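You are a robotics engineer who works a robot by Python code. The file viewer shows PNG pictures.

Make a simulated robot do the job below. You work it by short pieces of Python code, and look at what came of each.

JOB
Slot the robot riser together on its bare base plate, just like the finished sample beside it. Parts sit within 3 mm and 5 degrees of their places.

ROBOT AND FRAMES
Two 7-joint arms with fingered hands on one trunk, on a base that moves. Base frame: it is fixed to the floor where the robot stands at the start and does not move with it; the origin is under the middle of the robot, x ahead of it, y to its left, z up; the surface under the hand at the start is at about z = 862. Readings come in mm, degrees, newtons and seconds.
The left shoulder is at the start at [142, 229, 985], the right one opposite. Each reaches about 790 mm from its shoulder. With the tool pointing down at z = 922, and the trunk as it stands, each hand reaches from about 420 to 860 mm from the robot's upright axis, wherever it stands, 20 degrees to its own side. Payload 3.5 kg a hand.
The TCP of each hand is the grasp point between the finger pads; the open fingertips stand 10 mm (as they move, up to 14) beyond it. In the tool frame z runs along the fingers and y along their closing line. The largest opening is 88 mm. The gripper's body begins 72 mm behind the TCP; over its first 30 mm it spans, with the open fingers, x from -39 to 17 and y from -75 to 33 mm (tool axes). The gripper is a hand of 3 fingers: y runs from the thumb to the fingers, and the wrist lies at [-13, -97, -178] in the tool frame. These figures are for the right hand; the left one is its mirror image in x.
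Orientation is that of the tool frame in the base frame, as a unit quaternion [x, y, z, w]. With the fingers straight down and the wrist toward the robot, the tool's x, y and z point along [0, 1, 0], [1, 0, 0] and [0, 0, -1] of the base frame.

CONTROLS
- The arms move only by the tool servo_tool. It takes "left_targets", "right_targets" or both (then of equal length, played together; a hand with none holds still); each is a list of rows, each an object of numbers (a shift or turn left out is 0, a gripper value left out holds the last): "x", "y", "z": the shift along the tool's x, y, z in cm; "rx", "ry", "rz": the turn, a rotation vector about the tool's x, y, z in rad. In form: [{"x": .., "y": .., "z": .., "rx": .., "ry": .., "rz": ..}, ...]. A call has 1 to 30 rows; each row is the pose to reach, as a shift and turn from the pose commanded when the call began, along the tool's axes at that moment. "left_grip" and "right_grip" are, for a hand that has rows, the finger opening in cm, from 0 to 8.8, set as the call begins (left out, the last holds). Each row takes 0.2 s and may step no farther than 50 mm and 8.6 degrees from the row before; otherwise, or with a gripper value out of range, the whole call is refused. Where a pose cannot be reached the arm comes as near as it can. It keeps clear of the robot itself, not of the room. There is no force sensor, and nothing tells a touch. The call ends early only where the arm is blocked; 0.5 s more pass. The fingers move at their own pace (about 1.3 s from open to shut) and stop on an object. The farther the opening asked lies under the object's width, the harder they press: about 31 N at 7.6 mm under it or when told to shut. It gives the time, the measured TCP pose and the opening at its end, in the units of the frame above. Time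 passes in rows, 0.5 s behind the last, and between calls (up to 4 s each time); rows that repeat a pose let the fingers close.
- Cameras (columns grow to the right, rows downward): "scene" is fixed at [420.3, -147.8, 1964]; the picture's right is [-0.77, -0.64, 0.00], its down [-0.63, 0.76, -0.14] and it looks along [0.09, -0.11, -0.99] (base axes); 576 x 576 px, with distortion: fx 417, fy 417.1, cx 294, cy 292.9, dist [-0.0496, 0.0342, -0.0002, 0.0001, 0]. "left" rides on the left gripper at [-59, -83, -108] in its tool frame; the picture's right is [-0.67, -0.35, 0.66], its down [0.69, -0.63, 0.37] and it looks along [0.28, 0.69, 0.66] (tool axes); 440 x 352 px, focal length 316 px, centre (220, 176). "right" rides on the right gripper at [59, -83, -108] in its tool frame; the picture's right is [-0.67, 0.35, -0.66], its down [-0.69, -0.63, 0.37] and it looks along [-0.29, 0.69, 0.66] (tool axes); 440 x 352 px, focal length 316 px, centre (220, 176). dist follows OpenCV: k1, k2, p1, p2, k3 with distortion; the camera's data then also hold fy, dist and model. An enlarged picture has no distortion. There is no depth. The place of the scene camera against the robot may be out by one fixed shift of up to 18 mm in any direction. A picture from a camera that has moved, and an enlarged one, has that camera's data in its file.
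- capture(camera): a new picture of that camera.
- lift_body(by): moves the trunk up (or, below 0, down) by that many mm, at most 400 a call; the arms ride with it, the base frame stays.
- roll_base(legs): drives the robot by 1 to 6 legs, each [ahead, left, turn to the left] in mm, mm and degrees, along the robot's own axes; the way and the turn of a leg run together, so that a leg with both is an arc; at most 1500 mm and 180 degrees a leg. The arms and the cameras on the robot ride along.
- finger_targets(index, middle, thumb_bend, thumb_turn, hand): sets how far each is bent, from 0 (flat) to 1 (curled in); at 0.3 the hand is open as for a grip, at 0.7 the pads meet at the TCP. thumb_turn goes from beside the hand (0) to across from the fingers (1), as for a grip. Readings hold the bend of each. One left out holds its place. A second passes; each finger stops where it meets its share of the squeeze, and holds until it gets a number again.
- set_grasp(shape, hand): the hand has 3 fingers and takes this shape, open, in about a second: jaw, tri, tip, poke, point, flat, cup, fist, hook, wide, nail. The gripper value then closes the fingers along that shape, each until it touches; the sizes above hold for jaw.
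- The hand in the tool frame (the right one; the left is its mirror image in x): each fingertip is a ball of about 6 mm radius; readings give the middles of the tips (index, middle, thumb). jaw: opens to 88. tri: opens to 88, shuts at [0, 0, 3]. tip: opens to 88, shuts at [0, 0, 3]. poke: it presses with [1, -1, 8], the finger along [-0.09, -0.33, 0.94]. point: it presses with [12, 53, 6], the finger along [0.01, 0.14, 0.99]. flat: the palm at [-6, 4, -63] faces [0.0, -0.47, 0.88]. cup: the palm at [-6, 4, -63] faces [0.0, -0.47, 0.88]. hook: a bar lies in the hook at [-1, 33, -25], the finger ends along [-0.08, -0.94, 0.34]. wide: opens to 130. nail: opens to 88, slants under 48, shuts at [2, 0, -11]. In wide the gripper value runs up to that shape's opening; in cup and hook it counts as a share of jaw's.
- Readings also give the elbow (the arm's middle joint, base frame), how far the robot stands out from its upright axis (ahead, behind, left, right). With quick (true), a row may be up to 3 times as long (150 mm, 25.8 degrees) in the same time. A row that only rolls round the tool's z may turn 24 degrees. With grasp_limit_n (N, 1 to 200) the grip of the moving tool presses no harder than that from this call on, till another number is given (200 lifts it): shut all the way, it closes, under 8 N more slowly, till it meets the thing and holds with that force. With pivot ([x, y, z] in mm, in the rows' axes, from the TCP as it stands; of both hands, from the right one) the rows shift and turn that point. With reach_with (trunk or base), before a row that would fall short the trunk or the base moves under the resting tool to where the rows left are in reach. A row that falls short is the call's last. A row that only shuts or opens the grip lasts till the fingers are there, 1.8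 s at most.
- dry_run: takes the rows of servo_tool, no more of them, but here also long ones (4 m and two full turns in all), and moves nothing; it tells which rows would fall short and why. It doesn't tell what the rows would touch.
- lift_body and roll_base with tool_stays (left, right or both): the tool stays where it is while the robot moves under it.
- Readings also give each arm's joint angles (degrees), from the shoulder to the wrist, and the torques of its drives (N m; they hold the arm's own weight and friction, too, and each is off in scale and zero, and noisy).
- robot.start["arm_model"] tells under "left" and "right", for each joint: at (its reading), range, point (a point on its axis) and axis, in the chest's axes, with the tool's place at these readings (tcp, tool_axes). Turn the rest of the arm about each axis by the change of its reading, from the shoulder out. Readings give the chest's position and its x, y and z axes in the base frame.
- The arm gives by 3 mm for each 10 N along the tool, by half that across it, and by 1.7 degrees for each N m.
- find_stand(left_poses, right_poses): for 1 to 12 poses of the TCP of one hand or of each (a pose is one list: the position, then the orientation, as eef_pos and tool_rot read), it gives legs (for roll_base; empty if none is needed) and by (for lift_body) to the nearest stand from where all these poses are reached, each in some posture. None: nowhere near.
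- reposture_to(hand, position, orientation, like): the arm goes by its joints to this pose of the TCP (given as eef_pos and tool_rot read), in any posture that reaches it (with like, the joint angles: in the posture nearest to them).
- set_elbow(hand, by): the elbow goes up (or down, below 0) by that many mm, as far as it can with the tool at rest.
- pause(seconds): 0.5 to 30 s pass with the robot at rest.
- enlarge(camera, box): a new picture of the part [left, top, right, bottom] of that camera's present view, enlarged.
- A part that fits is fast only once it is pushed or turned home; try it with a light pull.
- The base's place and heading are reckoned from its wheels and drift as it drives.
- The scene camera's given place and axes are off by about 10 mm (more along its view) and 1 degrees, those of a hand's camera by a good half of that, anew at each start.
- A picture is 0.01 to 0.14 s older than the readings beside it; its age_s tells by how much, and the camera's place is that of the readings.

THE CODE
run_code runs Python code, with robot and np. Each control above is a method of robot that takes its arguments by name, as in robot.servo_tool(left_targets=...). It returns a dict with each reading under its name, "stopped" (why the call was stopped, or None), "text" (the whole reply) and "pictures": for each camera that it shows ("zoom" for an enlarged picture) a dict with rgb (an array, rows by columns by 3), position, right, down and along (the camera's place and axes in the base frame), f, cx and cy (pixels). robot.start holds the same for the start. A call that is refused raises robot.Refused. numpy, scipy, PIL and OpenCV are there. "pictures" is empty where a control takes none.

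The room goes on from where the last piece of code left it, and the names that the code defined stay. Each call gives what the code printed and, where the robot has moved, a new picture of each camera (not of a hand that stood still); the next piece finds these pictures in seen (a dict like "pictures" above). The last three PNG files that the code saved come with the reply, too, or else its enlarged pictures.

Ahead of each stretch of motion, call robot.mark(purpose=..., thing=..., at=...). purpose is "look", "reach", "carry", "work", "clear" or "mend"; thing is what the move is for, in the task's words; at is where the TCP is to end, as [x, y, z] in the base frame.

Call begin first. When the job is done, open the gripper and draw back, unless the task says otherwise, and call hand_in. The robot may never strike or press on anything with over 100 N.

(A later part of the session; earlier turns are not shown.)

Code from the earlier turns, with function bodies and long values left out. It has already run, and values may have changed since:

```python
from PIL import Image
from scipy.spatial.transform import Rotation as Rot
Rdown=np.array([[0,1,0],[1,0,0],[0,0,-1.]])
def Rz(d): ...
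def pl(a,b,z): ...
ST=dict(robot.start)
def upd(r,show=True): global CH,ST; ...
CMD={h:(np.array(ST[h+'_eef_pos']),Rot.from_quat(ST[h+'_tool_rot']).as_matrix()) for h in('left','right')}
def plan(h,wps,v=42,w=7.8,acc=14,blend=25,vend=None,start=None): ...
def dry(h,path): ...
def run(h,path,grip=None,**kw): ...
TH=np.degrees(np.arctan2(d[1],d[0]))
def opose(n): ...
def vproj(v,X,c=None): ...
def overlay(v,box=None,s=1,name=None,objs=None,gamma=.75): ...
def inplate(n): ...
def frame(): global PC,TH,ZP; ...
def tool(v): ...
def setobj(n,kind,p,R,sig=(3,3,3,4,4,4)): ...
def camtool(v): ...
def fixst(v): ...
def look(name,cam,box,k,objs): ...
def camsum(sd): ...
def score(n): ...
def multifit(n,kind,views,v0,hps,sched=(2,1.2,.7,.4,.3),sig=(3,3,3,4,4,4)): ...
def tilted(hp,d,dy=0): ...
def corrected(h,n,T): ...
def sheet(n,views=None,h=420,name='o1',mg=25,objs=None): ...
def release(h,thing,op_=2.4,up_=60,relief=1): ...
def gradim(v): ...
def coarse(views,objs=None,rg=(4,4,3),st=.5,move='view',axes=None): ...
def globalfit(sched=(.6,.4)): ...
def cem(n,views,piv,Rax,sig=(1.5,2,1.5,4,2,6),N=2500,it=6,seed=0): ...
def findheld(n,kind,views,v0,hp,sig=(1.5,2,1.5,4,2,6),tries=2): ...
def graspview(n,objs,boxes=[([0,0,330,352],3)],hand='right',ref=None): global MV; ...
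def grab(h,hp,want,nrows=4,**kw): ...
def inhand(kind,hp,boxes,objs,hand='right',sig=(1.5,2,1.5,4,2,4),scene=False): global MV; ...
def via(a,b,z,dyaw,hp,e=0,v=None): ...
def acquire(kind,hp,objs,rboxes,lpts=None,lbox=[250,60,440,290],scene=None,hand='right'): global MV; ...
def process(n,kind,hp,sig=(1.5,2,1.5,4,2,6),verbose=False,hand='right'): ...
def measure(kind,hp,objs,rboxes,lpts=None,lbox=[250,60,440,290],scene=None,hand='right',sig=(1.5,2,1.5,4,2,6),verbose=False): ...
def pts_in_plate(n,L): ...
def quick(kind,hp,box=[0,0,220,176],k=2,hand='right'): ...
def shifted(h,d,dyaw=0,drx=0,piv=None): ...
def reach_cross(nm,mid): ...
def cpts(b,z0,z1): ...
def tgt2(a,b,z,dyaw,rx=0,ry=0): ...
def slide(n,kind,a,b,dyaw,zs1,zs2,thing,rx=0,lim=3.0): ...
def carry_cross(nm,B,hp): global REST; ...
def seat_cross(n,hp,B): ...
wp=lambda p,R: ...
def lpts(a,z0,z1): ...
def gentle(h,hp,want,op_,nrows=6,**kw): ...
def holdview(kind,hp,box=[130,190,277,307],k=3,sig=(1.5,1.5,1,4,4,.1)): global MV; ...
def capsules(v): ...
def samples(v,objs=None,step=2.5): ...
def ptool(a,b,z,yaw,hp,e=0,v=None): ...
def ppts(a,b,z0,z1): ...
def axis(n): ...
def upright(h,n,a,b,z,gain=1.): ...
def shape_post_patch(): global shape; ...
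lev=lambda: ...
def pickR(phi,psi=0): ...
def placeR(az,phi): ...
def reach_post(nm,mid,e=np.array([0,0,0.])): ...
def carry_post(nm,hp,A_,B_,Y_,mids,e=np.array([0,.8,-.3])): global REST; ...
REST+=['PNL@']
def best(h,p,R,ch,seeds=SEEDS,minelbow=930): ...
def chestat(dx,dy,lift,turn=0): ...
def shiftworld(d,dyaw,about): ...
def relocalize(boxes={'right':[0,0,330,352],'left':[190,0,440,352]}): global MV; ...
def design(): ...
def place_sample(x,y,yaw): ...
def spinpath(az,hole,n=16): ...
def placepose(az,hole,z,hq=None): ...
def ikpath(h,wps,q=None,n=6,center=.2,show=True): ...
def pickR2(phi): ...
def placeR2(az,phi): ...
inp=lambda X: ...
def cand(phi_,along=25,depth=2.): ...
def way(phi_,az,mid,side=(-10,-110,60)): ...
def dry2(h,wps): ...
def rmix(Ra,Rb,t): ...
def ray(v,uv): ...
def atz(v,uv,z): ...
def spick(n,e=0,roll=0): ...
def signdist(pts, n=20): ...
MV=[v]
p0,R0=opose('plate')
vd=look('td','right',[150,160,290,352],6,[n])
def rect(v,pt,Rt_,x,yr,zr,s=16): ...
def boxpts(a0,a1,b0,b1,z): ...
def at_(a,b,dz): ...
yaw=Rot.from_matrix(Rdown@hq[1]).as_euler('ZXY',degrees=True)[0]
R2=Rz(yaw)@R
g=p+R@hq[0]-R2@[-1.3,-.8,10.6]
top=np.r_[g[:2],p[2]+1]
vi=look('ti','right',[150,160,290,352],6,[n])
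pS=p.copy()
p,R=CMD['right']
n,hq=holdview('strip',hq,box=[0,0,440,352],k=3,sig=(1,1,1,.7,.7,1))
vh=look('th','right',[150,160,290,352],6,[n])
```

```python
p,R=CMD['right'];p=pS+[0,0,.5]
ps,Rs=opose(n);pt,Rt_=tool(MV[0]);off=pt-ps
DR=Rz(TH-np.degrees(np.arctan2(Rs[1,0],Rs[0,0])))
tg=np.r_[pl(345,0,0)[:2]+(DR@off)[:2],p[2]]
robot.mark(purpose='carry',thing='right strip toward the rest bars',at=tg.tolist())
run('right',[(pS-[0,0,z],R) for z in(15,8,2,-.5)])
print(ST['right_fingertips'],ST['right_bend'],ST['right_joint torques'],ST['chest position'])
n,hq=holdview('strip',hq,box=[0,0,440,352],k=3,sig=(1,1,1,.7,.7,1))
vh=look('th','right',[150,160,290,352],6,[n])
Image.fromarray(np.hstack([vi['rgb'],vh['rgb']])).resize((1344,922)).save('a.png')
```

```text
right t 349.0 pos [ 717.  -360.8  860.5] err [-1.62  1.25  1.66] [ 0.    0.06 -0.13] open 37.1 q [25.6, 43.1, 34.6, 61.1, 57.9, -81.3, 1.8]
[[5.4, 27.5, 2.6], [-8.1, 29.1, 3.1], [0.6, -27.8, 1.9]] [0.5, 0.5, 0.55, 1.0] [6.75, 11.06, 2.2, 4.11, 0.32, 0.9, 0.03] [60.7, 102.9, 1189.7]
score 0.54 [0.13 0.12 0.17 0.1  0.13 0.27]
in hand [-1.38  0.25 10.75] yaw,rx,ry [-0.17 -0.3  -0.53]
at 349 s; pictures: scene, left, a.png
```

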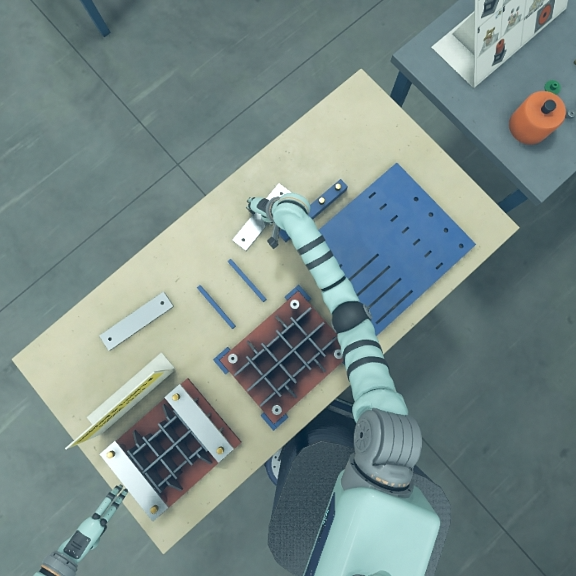

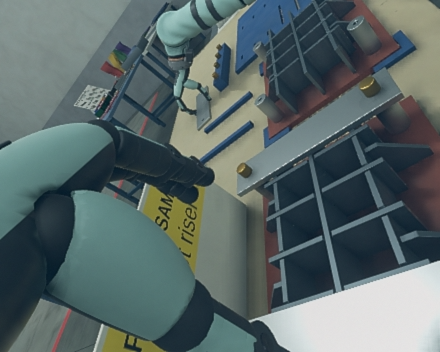

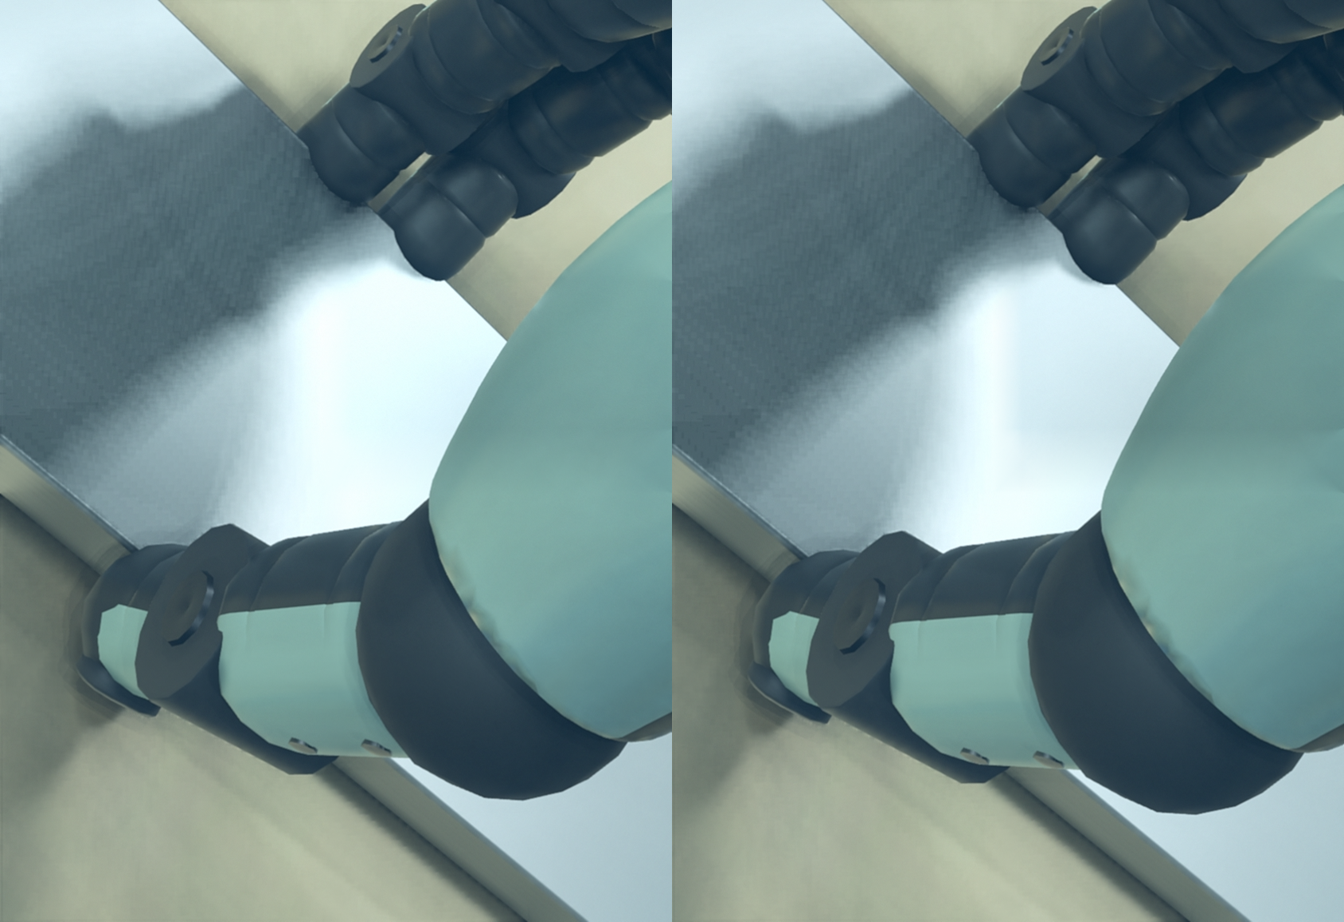

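```python
p,R=CMD['right'];z=p[2]-1.5
w1=np.r_[pl(343,-180,0)[:2]+(DR@off)[:2],z];tg[2]=z
path=plan('right',[(w1,DR@R,14),(tg,DR@R,28)],w=7.8,acc=9,blend=12);print(len(path))
if dry('right',path):
    run('right',path)
    print(ST['right_fingertips'],ST['right_bend'],ST['right_joint torques'],ST['right_elbow'])
    n,hq=holdview('strip',hq,box=[0,0,440,352],k=3,sig=(2,1,1,.7,.7,3));print(inplate(n))
    Image.fromarray(overlay(MV[0],[0,0,1320,1056],.7,objs=[n])).save('a.png')
```

```text
13
dry 13 every row is in reach
right t 352.0 pos [ 763.6 -159.8  860.9] err [0.44 0.6  3.56] [-0.    0.06  0.01] open 36.5 q [36.2, 25.1, 19.9, 72.6, 31.0, -87.1, 37.3]
[[5.4, 27.5, 2.6], [-8.4, 28.0, 2.9], [1.0, -28.3, 1.5]] [0.5, 0.5, 0.55, 0.99] [9.14, 6.13, 0.98, 4.2, 0.27, 0.82, 0.09] [388.6, -160.1, 971.9]
score 0.53 [0.15 0.11 0.17 0.11 0.14 0.27]
in hand [-1.12  0.05 10.97] yaw,rx,ry [-0.86 -0.08 -0.71]
[344.6    3.24  -9.83  -0.57  -0.2   -0.34]
at 352 s; pictures: scene, right, a.png
```

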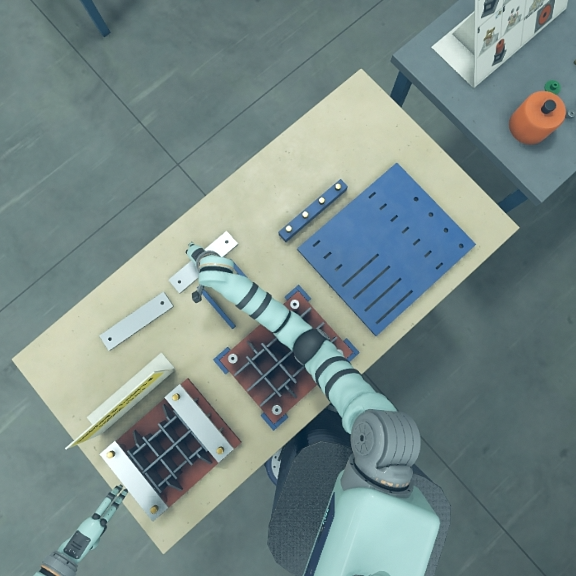

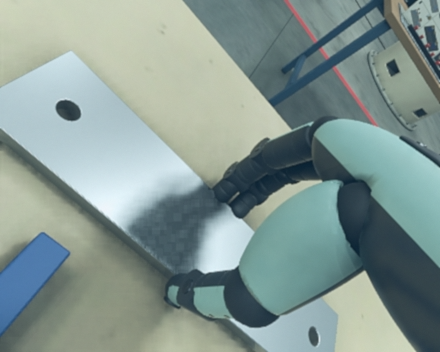

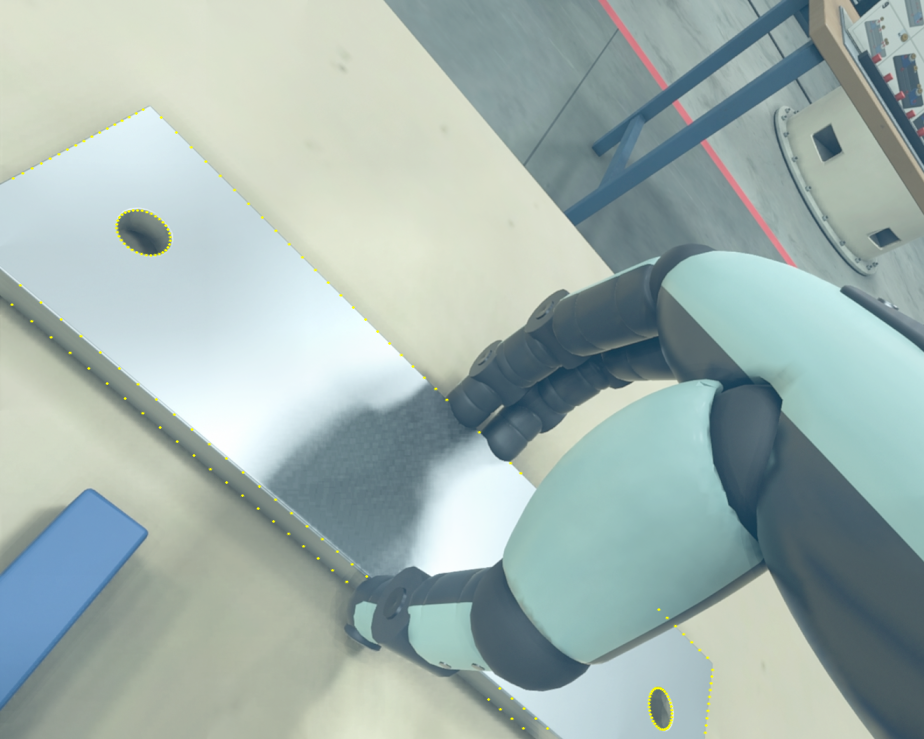

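```python
robot.mark(purpose='carry',thing='right strip onto the rest bars',at=pl(268,0,ZP+13).tolist())
c0=CMD['right']
r=upd(robot.set_elbow(hand='right',by=100));print(ST['clock'],ST['right_elbow'],ST['right_joint angles'],ST['right_eef_pos'],ST['right_opening'],ST['right_fingertips'],ST['right_bend'],ST['right_joint torques'])
print([l for l in r['text'].split('\n') if 'command' in l or 'elbow' in l])
n,hq=holdview('strip',hq,box=[0,0,440,352],k=3,sig=(2,1,1,.7,.7,3));print(inplate(n),c0[0])
Image.fromarray(overlay(MV[0],[0,0,1320,1056],.7,objs=[n])).save('a.png')
```

```text
353.4 [402.5, -276.2, 1068.9] [39.3, 58.1, -30.9, 73.1, 58.7, -69.9, 66.3] [763.2, -159.8, 860.7] 36.5 [[5.4, 27.5, 2.6], [-7.8, 27.2, 2.4], [1.0, -28.3, 1.5]] [0.5, 0.5, 0.55, 0.99] [7.91, 8.64, 4.47, 1.15, -0.43, -0.04, -0.01]
['left_elbow: [216.1, 589.8, 1167.5]', 'right_elbow: [402.5, -276.2, 1068.9]']
score 0.5 [0.16 0.12 0.18 0.12 0.15 0.27]
in hand [-0.45  0.09 10.75] yaw,rx,ry [-1.31 -0.12 -0.66]
[344.31   3.8   -9.8   -1.04  -0.2   -0.34] [ 763.16 -160.4   857.34]
at 353 s; pictures: scene, a.png
```

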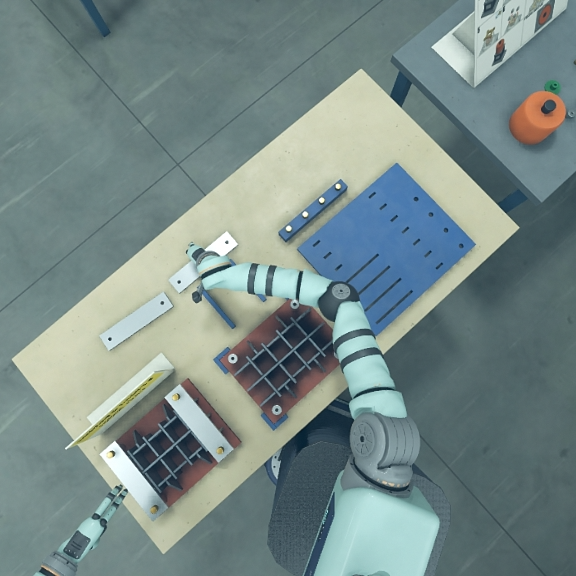

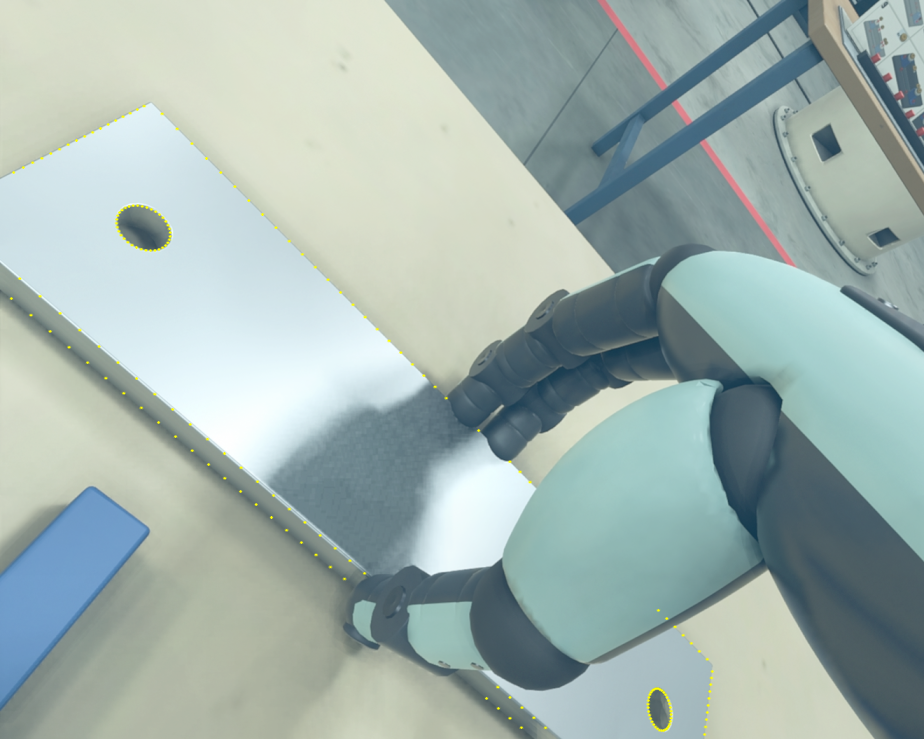

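```python
p,R=CMD['right'];pS=p.copy()
run('right',plan('right',[(p+[0,0,7],R,3),(p+[0,0,18],R,7)]))
print(ST['right_fingertips'],ST['right_bend'],ST['right_joint torques'])
if ST['right_opening']>33:
    n,hq=holdview('strip',hq,box=[0,0,440,352],k=3,sig=(1,1,1,1.5,1,1));ip=inplate(n);print(ip)
    p=CMD['right'][0];zb=ip[2]
    path=plan('right',[(p+R0@[-12,0,9-zb],R,14),(p+R0@[-76,-ip[1],9-zb],R,24),(p+R0@[-76,-ip[1],-1-zb],R,7)],acc=10,blend=8);print(len(path))
    if hq[0][2]<11.9 and dry('right',path):
        run('right',path);print(ST['right_fingertips'],ST['right_bend'],ST['right_joint torques'])
        n,hq=holdview('strip',hq,box=[0,0,440,352],k=3,sig=(1.5,1,1,1.5,1,2));print(inplate(n))
    Image.fromarray(overlay(MV[0],[0,0,1320,1056],.7,objs=[n])).save('a.png')
```

```text
right t 354.7 pos [ 762.6 -159.2  877.2] err [-0.56  1.2   1.86] [-0.    0.06 -0.15] open 36.4 q [39.5, 59.5, -29.9, 75.4, 60.5, -72.6, 67.2]
[[5.4, 27.5, 2.6], [-8.6, 28.5, 3.4], [-0.7, -27.5, 1.5]] [0.5, 0.5, 0.55, 1.0] [10.28, 8.4, 5.39, 1.81, -0.58, 0.62, 0.05]
score 0.57 [0.15 0.1  0.18 0.1  0.13 0.26]
in hand [-1.52  0.15 11.09] yaw,rx,ry [ 0.86  1.42 -0.43]
[345.28   0.46   7.07   1.19   1.36  -0.12]
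7
dry 7 every row is in reach
right t 356.6 pos [ 687.  -145.3  868.1] err [-1.15  2.8   0.82] [-0.    0.06 -0.15] open 0.0 q [28.1, 65.8, -29.3, 96.7, 58.2, -78.0, 83.3]
[[5.3, 3.6, 4.1], [-9.3, 4.6, 3.2], [-0.3, -3.2, 1.8]] [0.7, 0.71, 0.7, 1.0] [6.53, 7.68, 4.21, 0.99, -0.2, 0.12, 0.02]
score 0.24 [0.56 0.4  0.71 0.42 0.46 0.75]
in hand [-1.03  2.27 10.85] yaw,rx,ry [ 1.6   2.01 -3.01]
[270.01   2.31  -1.08   1.8    1.9   -2.75]
at 357 s; pictures: scene, right, a.png
```

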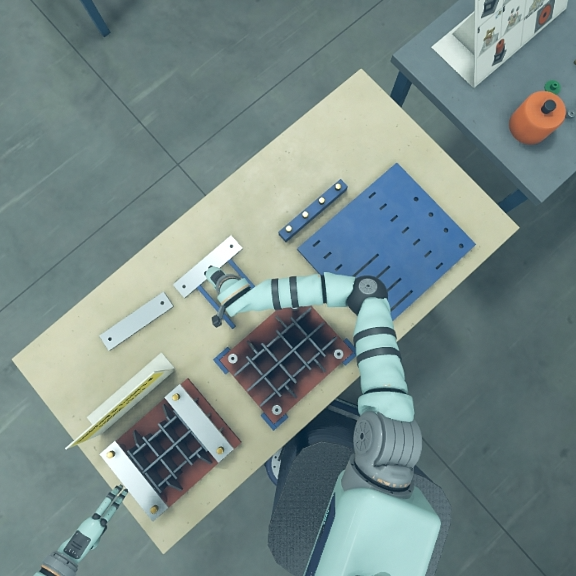

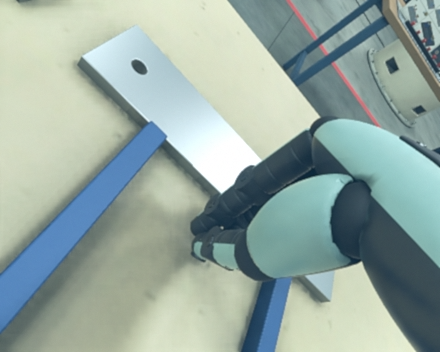

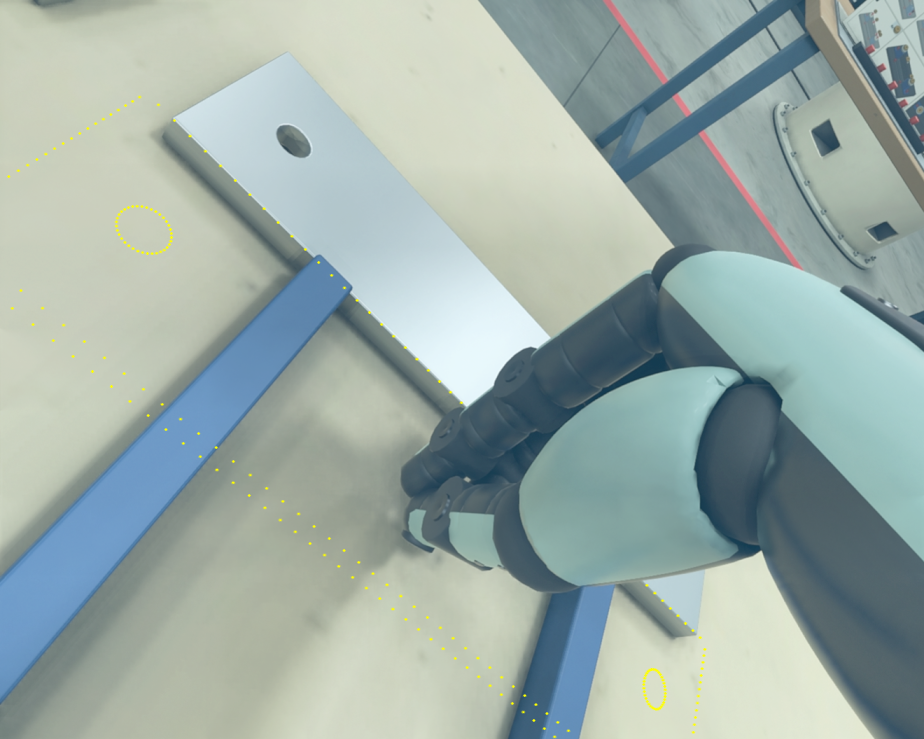

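```python
n,hq=holdview('strip',(np.array([0,56,19.]),Rdown.T),box=[0,0,440,352],k=3,sig=(4,3,1.5,.3,.3,2))
print(inplate(n));assert score(n)>.4
ps,Rs=opose(n);setobj('SR','strip',ps,Rs)
p,R=CMD['right'];yaw=Rot.from_matrix(Rdown@hq[1]).as_euler('ZXY',degrees=True)[0];R2=Rz(yaw)@R
g=p+R@hq[0]-R2@[1.5,0,32]
robot.mark(purpose='mend',thing='right strip',at=(g-[0,0,30]).tolist())
run('right',plan('right',[(p+[0,0,10],R,12),(g,R2,22)],blend=10))
r=upd(robot.set_grasp(shape='nail',hand='right'));print(ST['right_fingertips'],ST['right_bend'],ST['right_opening'])
vn0=look('tn0','right',[0,0,440,352],2,[])
run('right',[CMD['right']]*3,grip=5.4);print(ST['right_fingertips'],ST['right_bend'],ST['right_opening'])
vn1=look('tn1','right',[130,110,330,352],5,[])
Image.fromarray(vn0['rgb']).save('a.png');Image.fromarray(vn1['rgb']).resize((800,968)).save('b.png')
```

```text
score 0.49 [0.34 0.13 0.24 0.24 0.24 0.29]
in hand [-3.33 60.17 18.54] yaw,rx,ry [-0.57 -0.12 -0.36]
[327.89   0.2   -9.02  -0.36  -0.23  -0.11]
Traceback (most recent call last):
  File "code190", line 2, in <module>
    print(inplate(n));assert score(n)>.4
                             ^^^^^^^^^^^
AssertionError
at 357 s; pictures: 3046_zoom.png, 3047_zoom.png, 3048_zoom.png
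```

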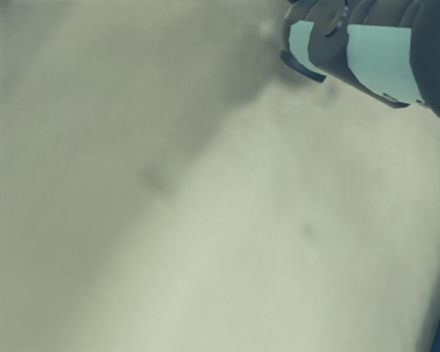

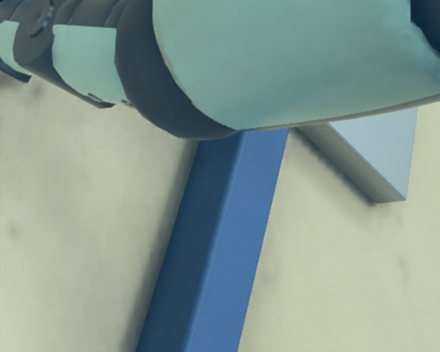

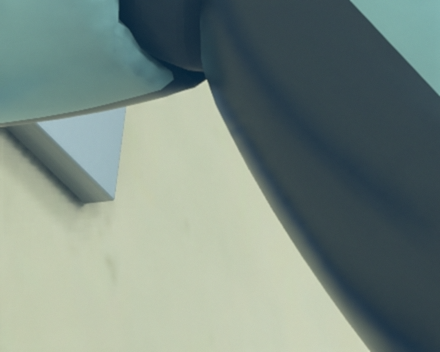

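```python
ps,Rs=opose(n);setobj('SR','strip',ps,Rs)
p,R=CMD['right'];yaw=Rot.from_matrix(Rdown@hq[1]).as_euler('ZXY',degrees=True)[0];R2=Rz(yaw)@R
g=p+R@hq[0]-R2@[1.5,0,32]
robot.mark(purpose='mend',thing='right strip',at=(g-[0,0,30]).tolist())
run('right',plan('right',[(p+[0,0,10],R,12),(g,R2,22)],blend=10))
r=upd(robot.set_grasp(shape='nail',hand='right'));print(ST['right_fingertips'],ST['right_bend'],ST['right_opening'])
vn0=look('tn0','right',[0,0,440,352],2,[])
run('right',[CMD['right']]*3,grip=5.4);print(ST['right_fingertips'],ST['right_bend'],ST['right_opening'])
vn1=look('tn1','right',[130,110,330,352],5,[])
Image.fromarray(vn0['rgb']).save('a.png');Image.fromarray(vn1['rgb']).resize((800,968)).save('b.png')
```

```text
right t 358.1 pos [ 745.8 -162.6  881.9] err [-0.95  0.04  1.26] [0.01 0.22 0.1 ] open 0.0 q [37.0, 62.1, -29.9, 80.4, 61.2, -73.8, 70.8]
[[1.2, 43.5, 4.0], [-7.7, -2.0, -39.2], [-0.8, -45.3, 2.4]] [0.34, 0.92, 0.33, 0.99] 80.0
right t 361.1 pos [ 745.8 -162.7  882. ] err [-0.95 -0.06  1.36] [-0.    0.06  0.1 ] open 54.7 q [36.9, 62.1, -29.9, 80.5, 61.1, -73.8, 70.9]
[[-0.2, 31.5, -6.9], [-8.0, -2.6, -40.6], [-0.4, -32.3, -7.7]] [0.52, 0.94, 0.38, 1.0] 54.7
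at 361 s; pictures: scene, right, a.png, b.png
```

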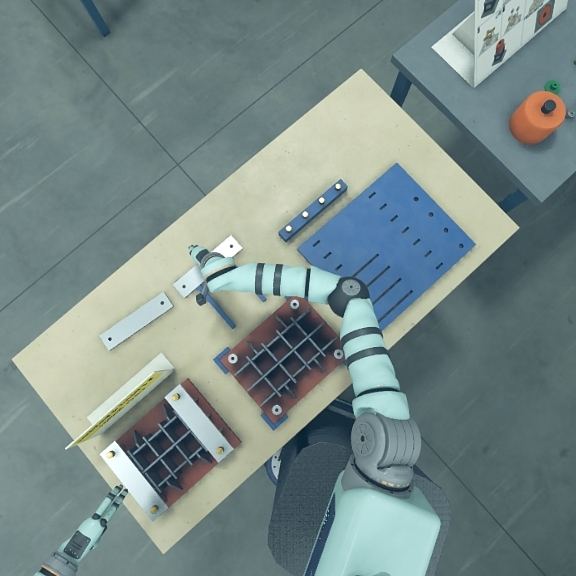

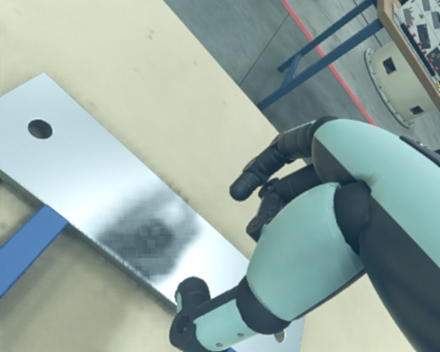

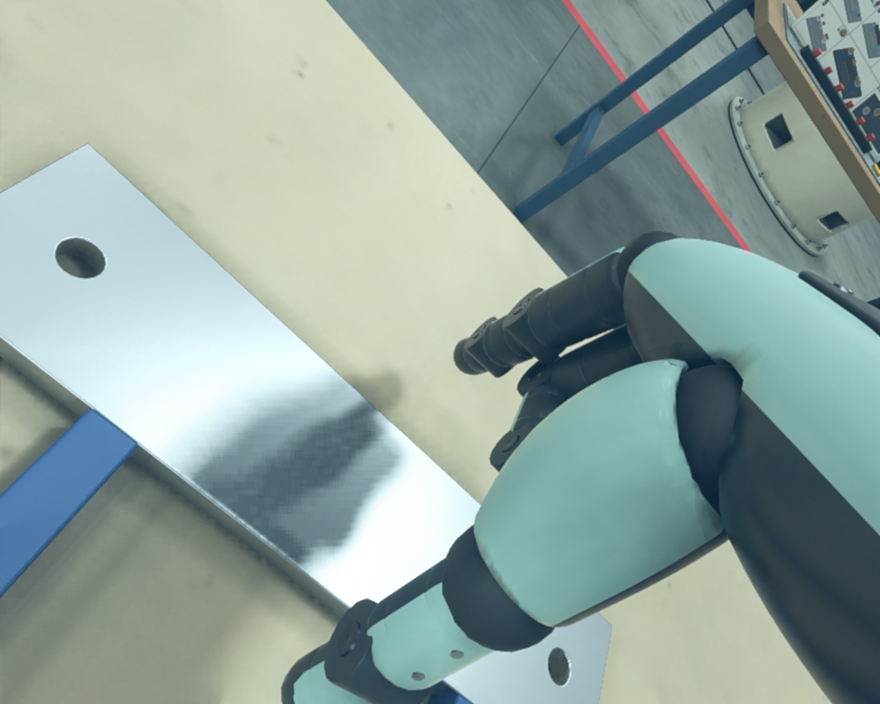

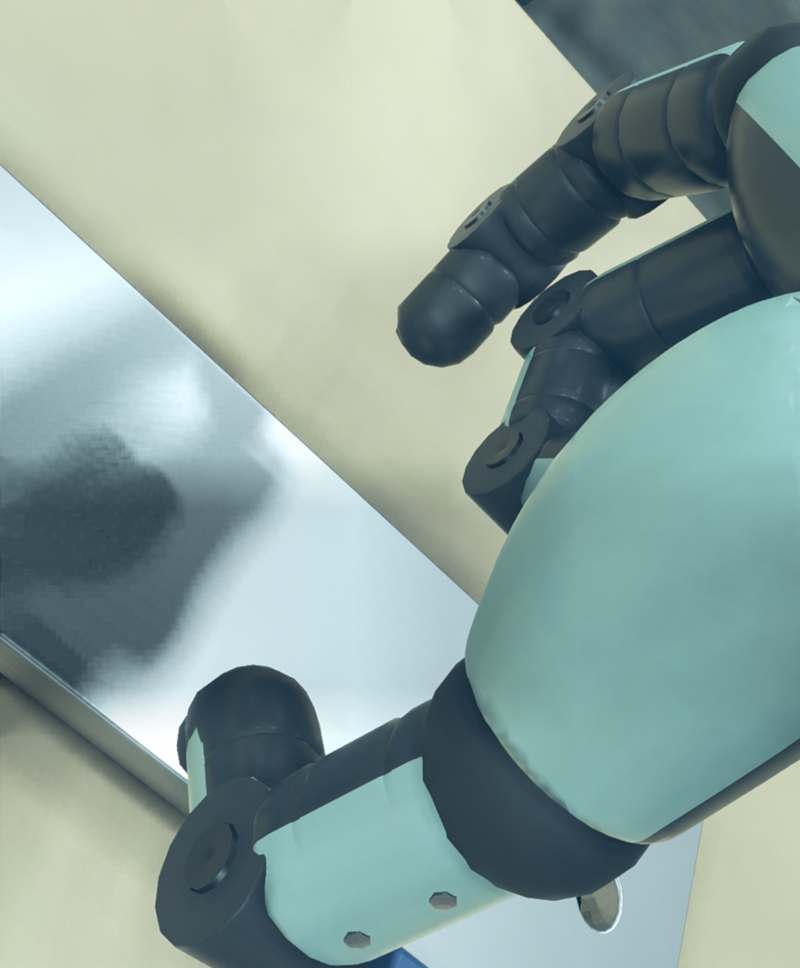

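```python
def onplane(v,uv,x):
    t,d=ray(v,uv);pt,Rt_=tool(v);t=Rt_.T@(t-pt);d=Rt_.T@d;return t+d*(x-t[0])/d[0]
def tipview(v,tips):
    pt,Rt_=tool(v);return vproj(v,np.array(tips)@Rt_.T+pt)[0]
tips=np.array(ST['right_fingertips']);print(tipview(vn1,tips)/1.25)
for nm,uv,x,t in(('idx DIP',(478,212),6.0,tips[0]),('idx PIP',(593,108),6.5,tips[0]),('thumb DIP',(212,856),7.0,tips[2])):
    X=onplane(vn1,np.array(uv)*1.25,t[0]+x);d=t-X;print(nm,X,'len',np.hypot(d[1],d[2]),'slant',np.degrees(np.arctan2(abs(d[1]),d[2])))
for nm,uv,t in(('idx ball',(441,322),tips[0]),('thumb ball',(254,730),tips[2])):
    print(nm,onplane(vn1,np.array(uv)*1.25,t[0]),t)
print(tipview(vd,vd['st']['right_fingertips'])*.8,tipview(vi,vi['st']['right_fingertips'])*.8)
n,hq=holdview('strip',(np.array([1.5,0,33.]),Rdown.T),box=[0,0,440,352],k=3,sig=(2,2,1.5,.3,.3,1));print(inplate(n))
Image.fromarray(overlay(MV[0],[0,0,1320,1056],.7,objs=[n])).save('a.png')
```

```text
[[450.29 316.59]
 [637.58 484.89]
 [262.54 750.83]]
idx DIP [  5.8   43.72 -12.71] len 13.533957766396817 slant 64.55977449166483
idx PIP [  6.3   54.19 -30.26] len 32.56231670374691 slant 44.16506911217641
thumb DIP [  6.6  -47.6  -19.28] len 19.192868707136896 slant 52.87566226411631
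idx ball [-0.2  31.27 -5.21] [-0.2 31.5 -6.9]
thumb ball [ -0.4  -29.58  -4.42] [ -0.4 -32.3  -7.7]
[[349.98 152.6 ]
 [435.69 228.83]
 [143.26 664.68]] [[348.65 160.38]
 [424.89 229.64]
 [170.49 612.92]]
Traceback (most recent call last):
  File "code106", line 6, in holdview
    b=findheld(n,kind,[v],v,hp,sig);hq=intool(n,v);print('score',round(b[0],2),np.array(list(b[2].values())));hshow(hq);return n,hq
  File "code47", line 32, in findheld
    if s<tries: cem(n,views,pt,Rt_,sig,seed=s)
                ~~~^^^^^^^^^^^^^^^^^^^^^^^^^^^
  File "code47", line 24, in cem
    s=ev(Q,bl);el=Q[np.argsort(-s)[:60 if j<5 else 25]];best=el[0];C=np.cov(el.T)
  File "code47", line 21, in ev
    return tot/sum(d[4].sum() for d in data)-.004*((Q/sig)**2).sum(1)
           ~~~^~~~~~~~~~~~~~~~~~~~~~~~~~~~~~
ZeroDivisionError: division by zero
at 361 s; pictures: 3087_zoom.png, 3088_zoom.png, 3089_zoom.png
```

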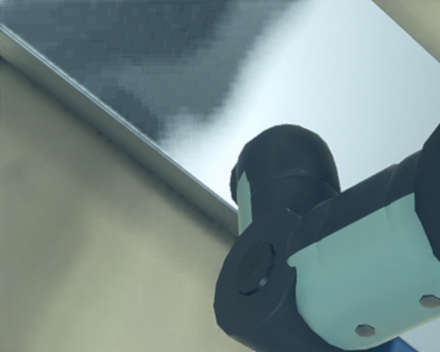

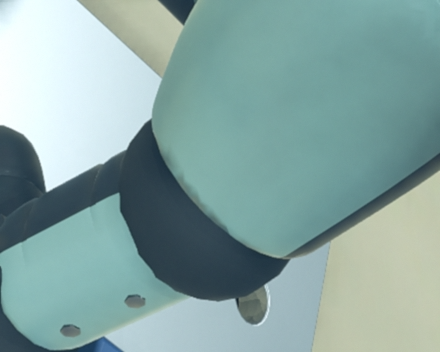

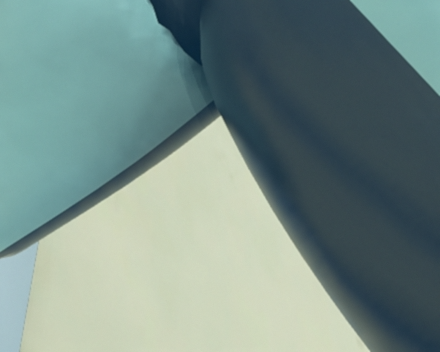

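```python
if 'SR' in REST: REST.remove('SR')
n,hq=holdview('strip',(np.array([1.5,0,33.]),Rdown.T),box=[0,0,440,352],k=3,sig=(2,2,1.5,.3,.3,1));print(inplate(n))
p,R=CMD['right'];e=Rot.from_matrix(Rdown@hq[1]).as_euler('ZXY',degrees=True);R2=Rz(e[0])@R
GE=91.;g=p+R@(hq[0]+hq[1]@[0,GE,0])-R2@[0,-.3,10.5]
robot.mark(purpose='mend',thing='right strip, by its left end',at=g.tolist())
upd(robot.set_grasp(shape='jaw',hand='right'))
path=plan('right',[(g+[0,0,20],R2,28),(g,R2,9)],blend=10)
if dry('right',path):
    run('right',path,grip=5.9,grasp_limit_n=200)
    n,hq=holdview('strip',(np.array([-GE,0,10.9]),Rdown.T),box=[0,0,440,352],k=3,sig=(1.5,1.5,1,.3,.3,1));print(inplate(n))
    print(ST['right_fingertips'],ST['right_joint torques'],ST['right_elbow'])
    Image.fromarray(overlay(MV[0],[0,0,1320,1056],.7)).save('a.png')
```

```text
score 0.51 [0.17 0.13 0.22 0.11 0.17 0.31]
in hand [ 3.68 -1.35 31.97] yaw,rx,ry [-0.12 -0.22 -0.54]
[327.69   0.42  -9.69  -0.2   -0.21  -0.3 ]
dry 7 every row is in reach
right t 364.6 pos [762.7 -68.1 858.6] err [ 0.53  1.12 -0.22] [-0.02 -0.1   0.13] open 59.1 q [45.5, 49.0, -34.9, 73.6, 53.3, -78.6, 77.6]
score 0.53 [0.83 0.42 1.11 0.3  0.38 0.65]
in hand [-92.25  -0.82  11.57] yaw,rx,ry [ 0.37  0.38 -0.49]
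[328.34   0.82 -10.38   0.23   0.43  -0.38]
[[4.9, 35.6, 3.7], [-9.2, 36.6, 3.6], [0.6, -36.1, 2.2]] [7.87, 6.03, 3.28, 1.47, -0.19, 0.08, 0.0] [420.1, -225.4, 1053.7]
at 365 s; pictures: scene, right, a.png
```

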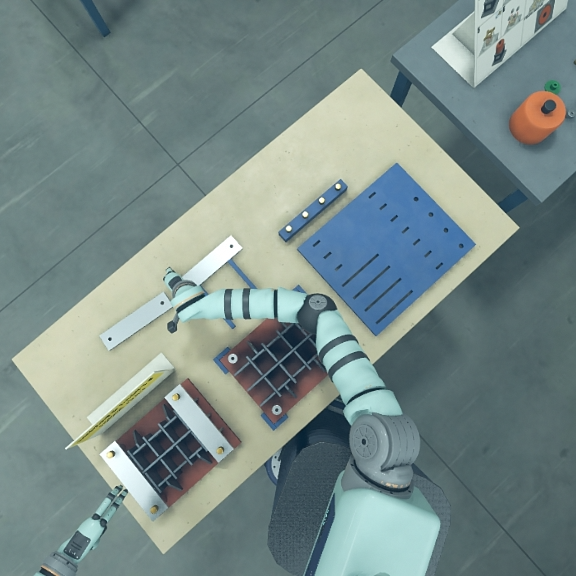

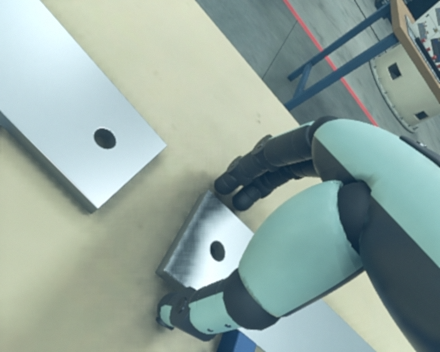

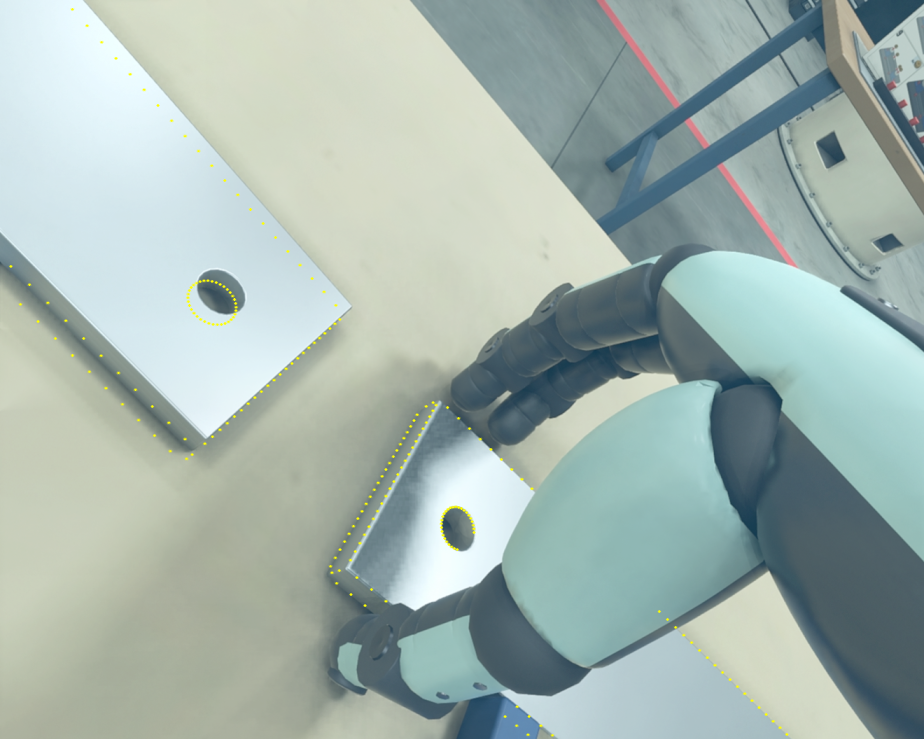

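```python
p,R=CMD['right'];p=p+R@[0,-.3,1.2]
run('right',[(p,R)]*5,grip=0);print(ST['right_fingertips'],ST['right_bend'],ST['right_joint torques'])
pE=pl(328,-105,ZP-10);pFu=pl(302,-49,ZP-10)
def swung(beta,th,dz=0):
    D1=R0@Rot.from_euler('x',beta,degrees=True).as_matrix()@R0.T;D2=Rz(th)
    q=pE+D1@(p-pE);q=pFu+D2@(q-pFu);return q+[0,0,dz],D2@D1@R
def dense(ctrl):
    return [swung(*c) for c in ctrl]
ctrl=[(0,0,1.5),(.5,0,2.5),(1.5,0,2.5),(3,0,2.5),(4.6,0,2.5),(5.8,.3,2.5),(6.3,1.5,2.5),(6.3,4,2.5),(6.3,7.5,2.5),(6.3,11.5,2.5),(6.3,15.5,2.5),(6.2,18.5,2.5),(5.9,20,2.),(5.2,20,1.5),(4.6,20,.5)]
path=dense(ctrl)
if ST['right_opening']<39 and dry('right',path):
    robot.mark(purpose='mend',thing='right strip, its left end onto the rest bar',at=path[-1][0].tolist())
    run('right',path);print(ST['right_fingertips'],ST['right_bend'],ST['right_joint torques'],ST['right_elbow'])
    n,hq=holdview('strip',(np.array([-92,0,10.9]),Rdown.T),box=[0,0,440,352],k=3,sig=(1.5,1.5,1,.6,.6,2));print(inplate(n))
    Image.fromarray(overlay(MV[0],[0,0,1320,1056],.7)).save('a.png')
```

```text
right t 366.0 pos [761.  -67.8 860.1] err [-0.87  1.37  2.48] [ 0.04 -0.35  0.22] open 40.6 q [45.4, 48.9, -34.9, 73.7, 53.0, -78.5, 77.8]
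[[5.2, 27.9, 2.9], [-10.5, 27.8, 2.7], [-0.2, -27.9, 3.1]] [0.5, 0.5, 0.55, 1.0] [7.44, 5.19, 2.72, 0.87, 0.17, -0.16, -0.03]
at 366 s; pictures: scene, right
```

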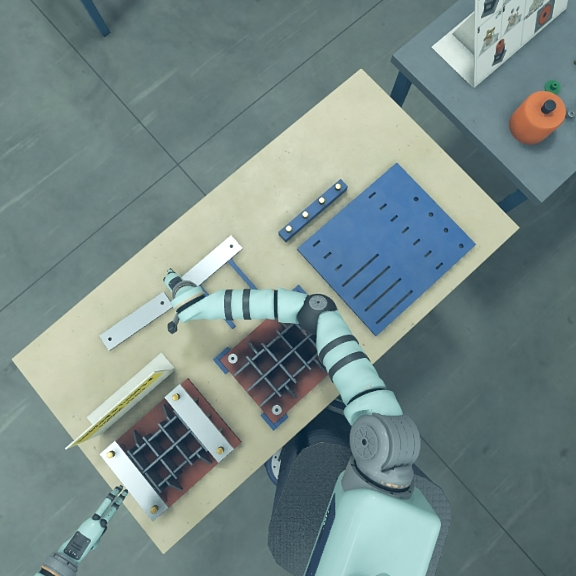

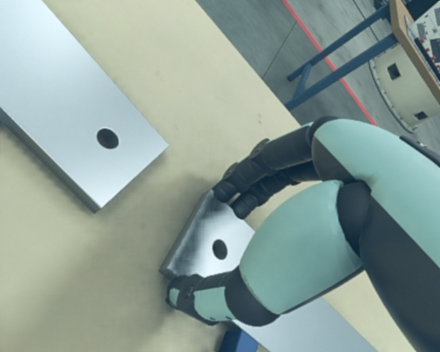

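```python
if dry('right',path):
    robot.mark(purpose='mend',thing='right strip, its left end onto the rest bar',at=path[-1][0].tolist())
    run('right',path);print(ST['right_fingertips'],ST['right_bend'],ST['right_joint torques'],ST['right_elbow'])
    n,hq=holdview('strip',(np.array([-92,0,10.9]),Rdown.T),box=[0,0,440,352],k=3,sig=(1.5,1.5,1,.6,.6,2));print(inplate(n))
    Image.fromarray(overlay(MV[0],[0,0,1320,1056],.7)).save('a.png')
```

```text
dry 15 every row is in reach
right t 369.3 pos [713.9 -61.7 876.1] err [ 0.8  -0.06  2.21] [ 0.21  0.06 -0.14] open 35.9 q [37.1, 58.9, -32.1, 88.5, 65.2, -67.7, 58.9]
[[3.1, 27.0, 2.8], [-9.6, 28.4, 3.7], [-0.2, -27.9, 3.1]] [0.5, 0.5, 0.55, 1.0] [8.3, 5.7, 4.11, 1.72, 0.16, 0.65, 0.05] [395.6, -283.7, 1066.0]
score 0.59 [0.95 0.21 1.23 0.3  0.39 0.74]
in hand [-93.51  -1.78  10.11] yaw,rx,ry [-0.89 -0.46 -0.12]
[308.77   3.92  -0.7   18.81   4.29   0.46]
at 369 s; pictures: scene, right, a.png
```

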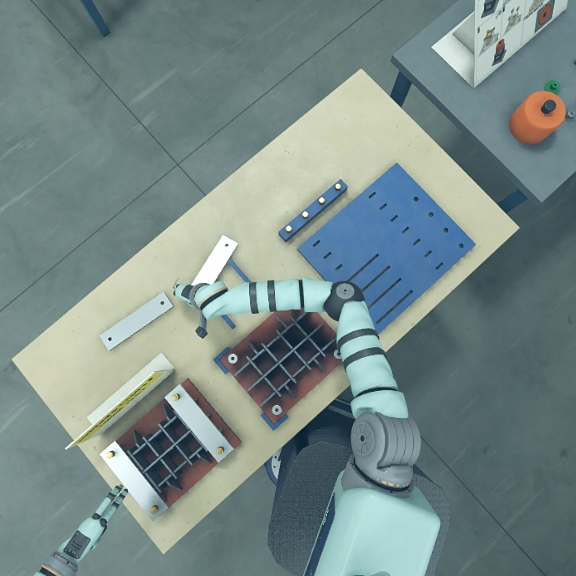

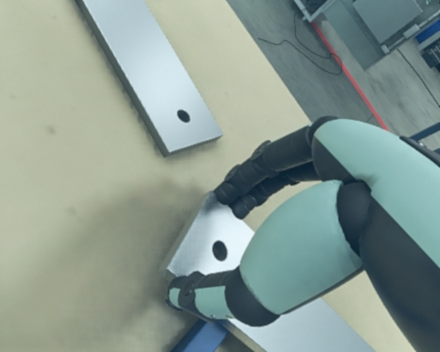

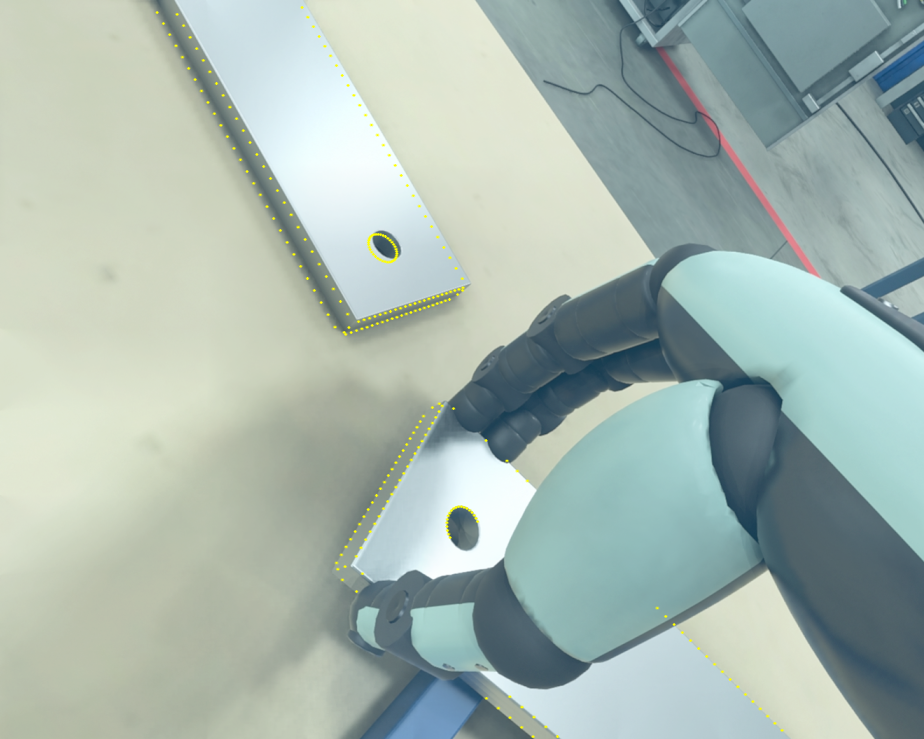

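```python
p,R=CMD['right'];p=p-[0,0,3]
R2=R@Rot.from_euler('z',-e[0]*0+0.9,degrees=True).as_matrix()
g=p+R@[-92.2,-1.2,2.4+.8]
robot.mark(purpose='reach',thing='right strip, by its raised middle',at=g.tolist())
path=[(p,R)]*3+plan('right',[(p+R@[-4,0,-13],R,10),(g+R@[3,0,-15],R2,26),(g,R2,7)],start=(p,R),blend=8)
if dry('right',path):
    run('right',path[:2])
    run('right',path[1:],grip=6.0)
    print(ST['right_fingertips'],ST['right_joint torques'],ST['right_elbow'])
    n,hq=holdview('strip',(np.array([-1.3,0,8.5]),Rdown.T),box=[0,0,440,352],k=3,sig=(2,1.5,1.5,1,1,1.5));print(inplate(n))
    Image.fromarray(overlay(MV[0],[0,0,1320,1056],.7)).save('a.png')
```

```text
dry 11 every row is in reach
right t 369.7 pos [713.6 -60.8 876.5] err [0.5  0.84 5.61] [ 0.21  0.06 -0.06] open 35.9 q [36.9, 58.9, -32.1, 88.4, 65.0, -67.4, 58.7]
right t 372.9 pos [ 728.5 -151.2  861.1] err [0.73 0.92 0.79] [ 0.05  0.01 -0.06] open 61.7 q [31.7, 64.3, -28.5, 80.1, 72.4, -57.3, 42.5]
[[4.9, 36.0, 4.5], [-9.0, 36.6, 3.3], [-0.3, -36.8, 3.2]] [6.17, 7.83, 3.85, 1.26, -0.08, 0.25, 0.06] [372.4, -309.8, 1077.3]
score 0.53 [0.12 0.14 0.16 0.1  0.12 0.25]
in hand [-2.1   0.13  3.19] yaw,rx,ry [ 0.6  -0.09 -0.52]
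[309.95   3.96  -1.3   19.28   4.4   -0.19]
at 373 s; pictures: scene, right, a.png
```

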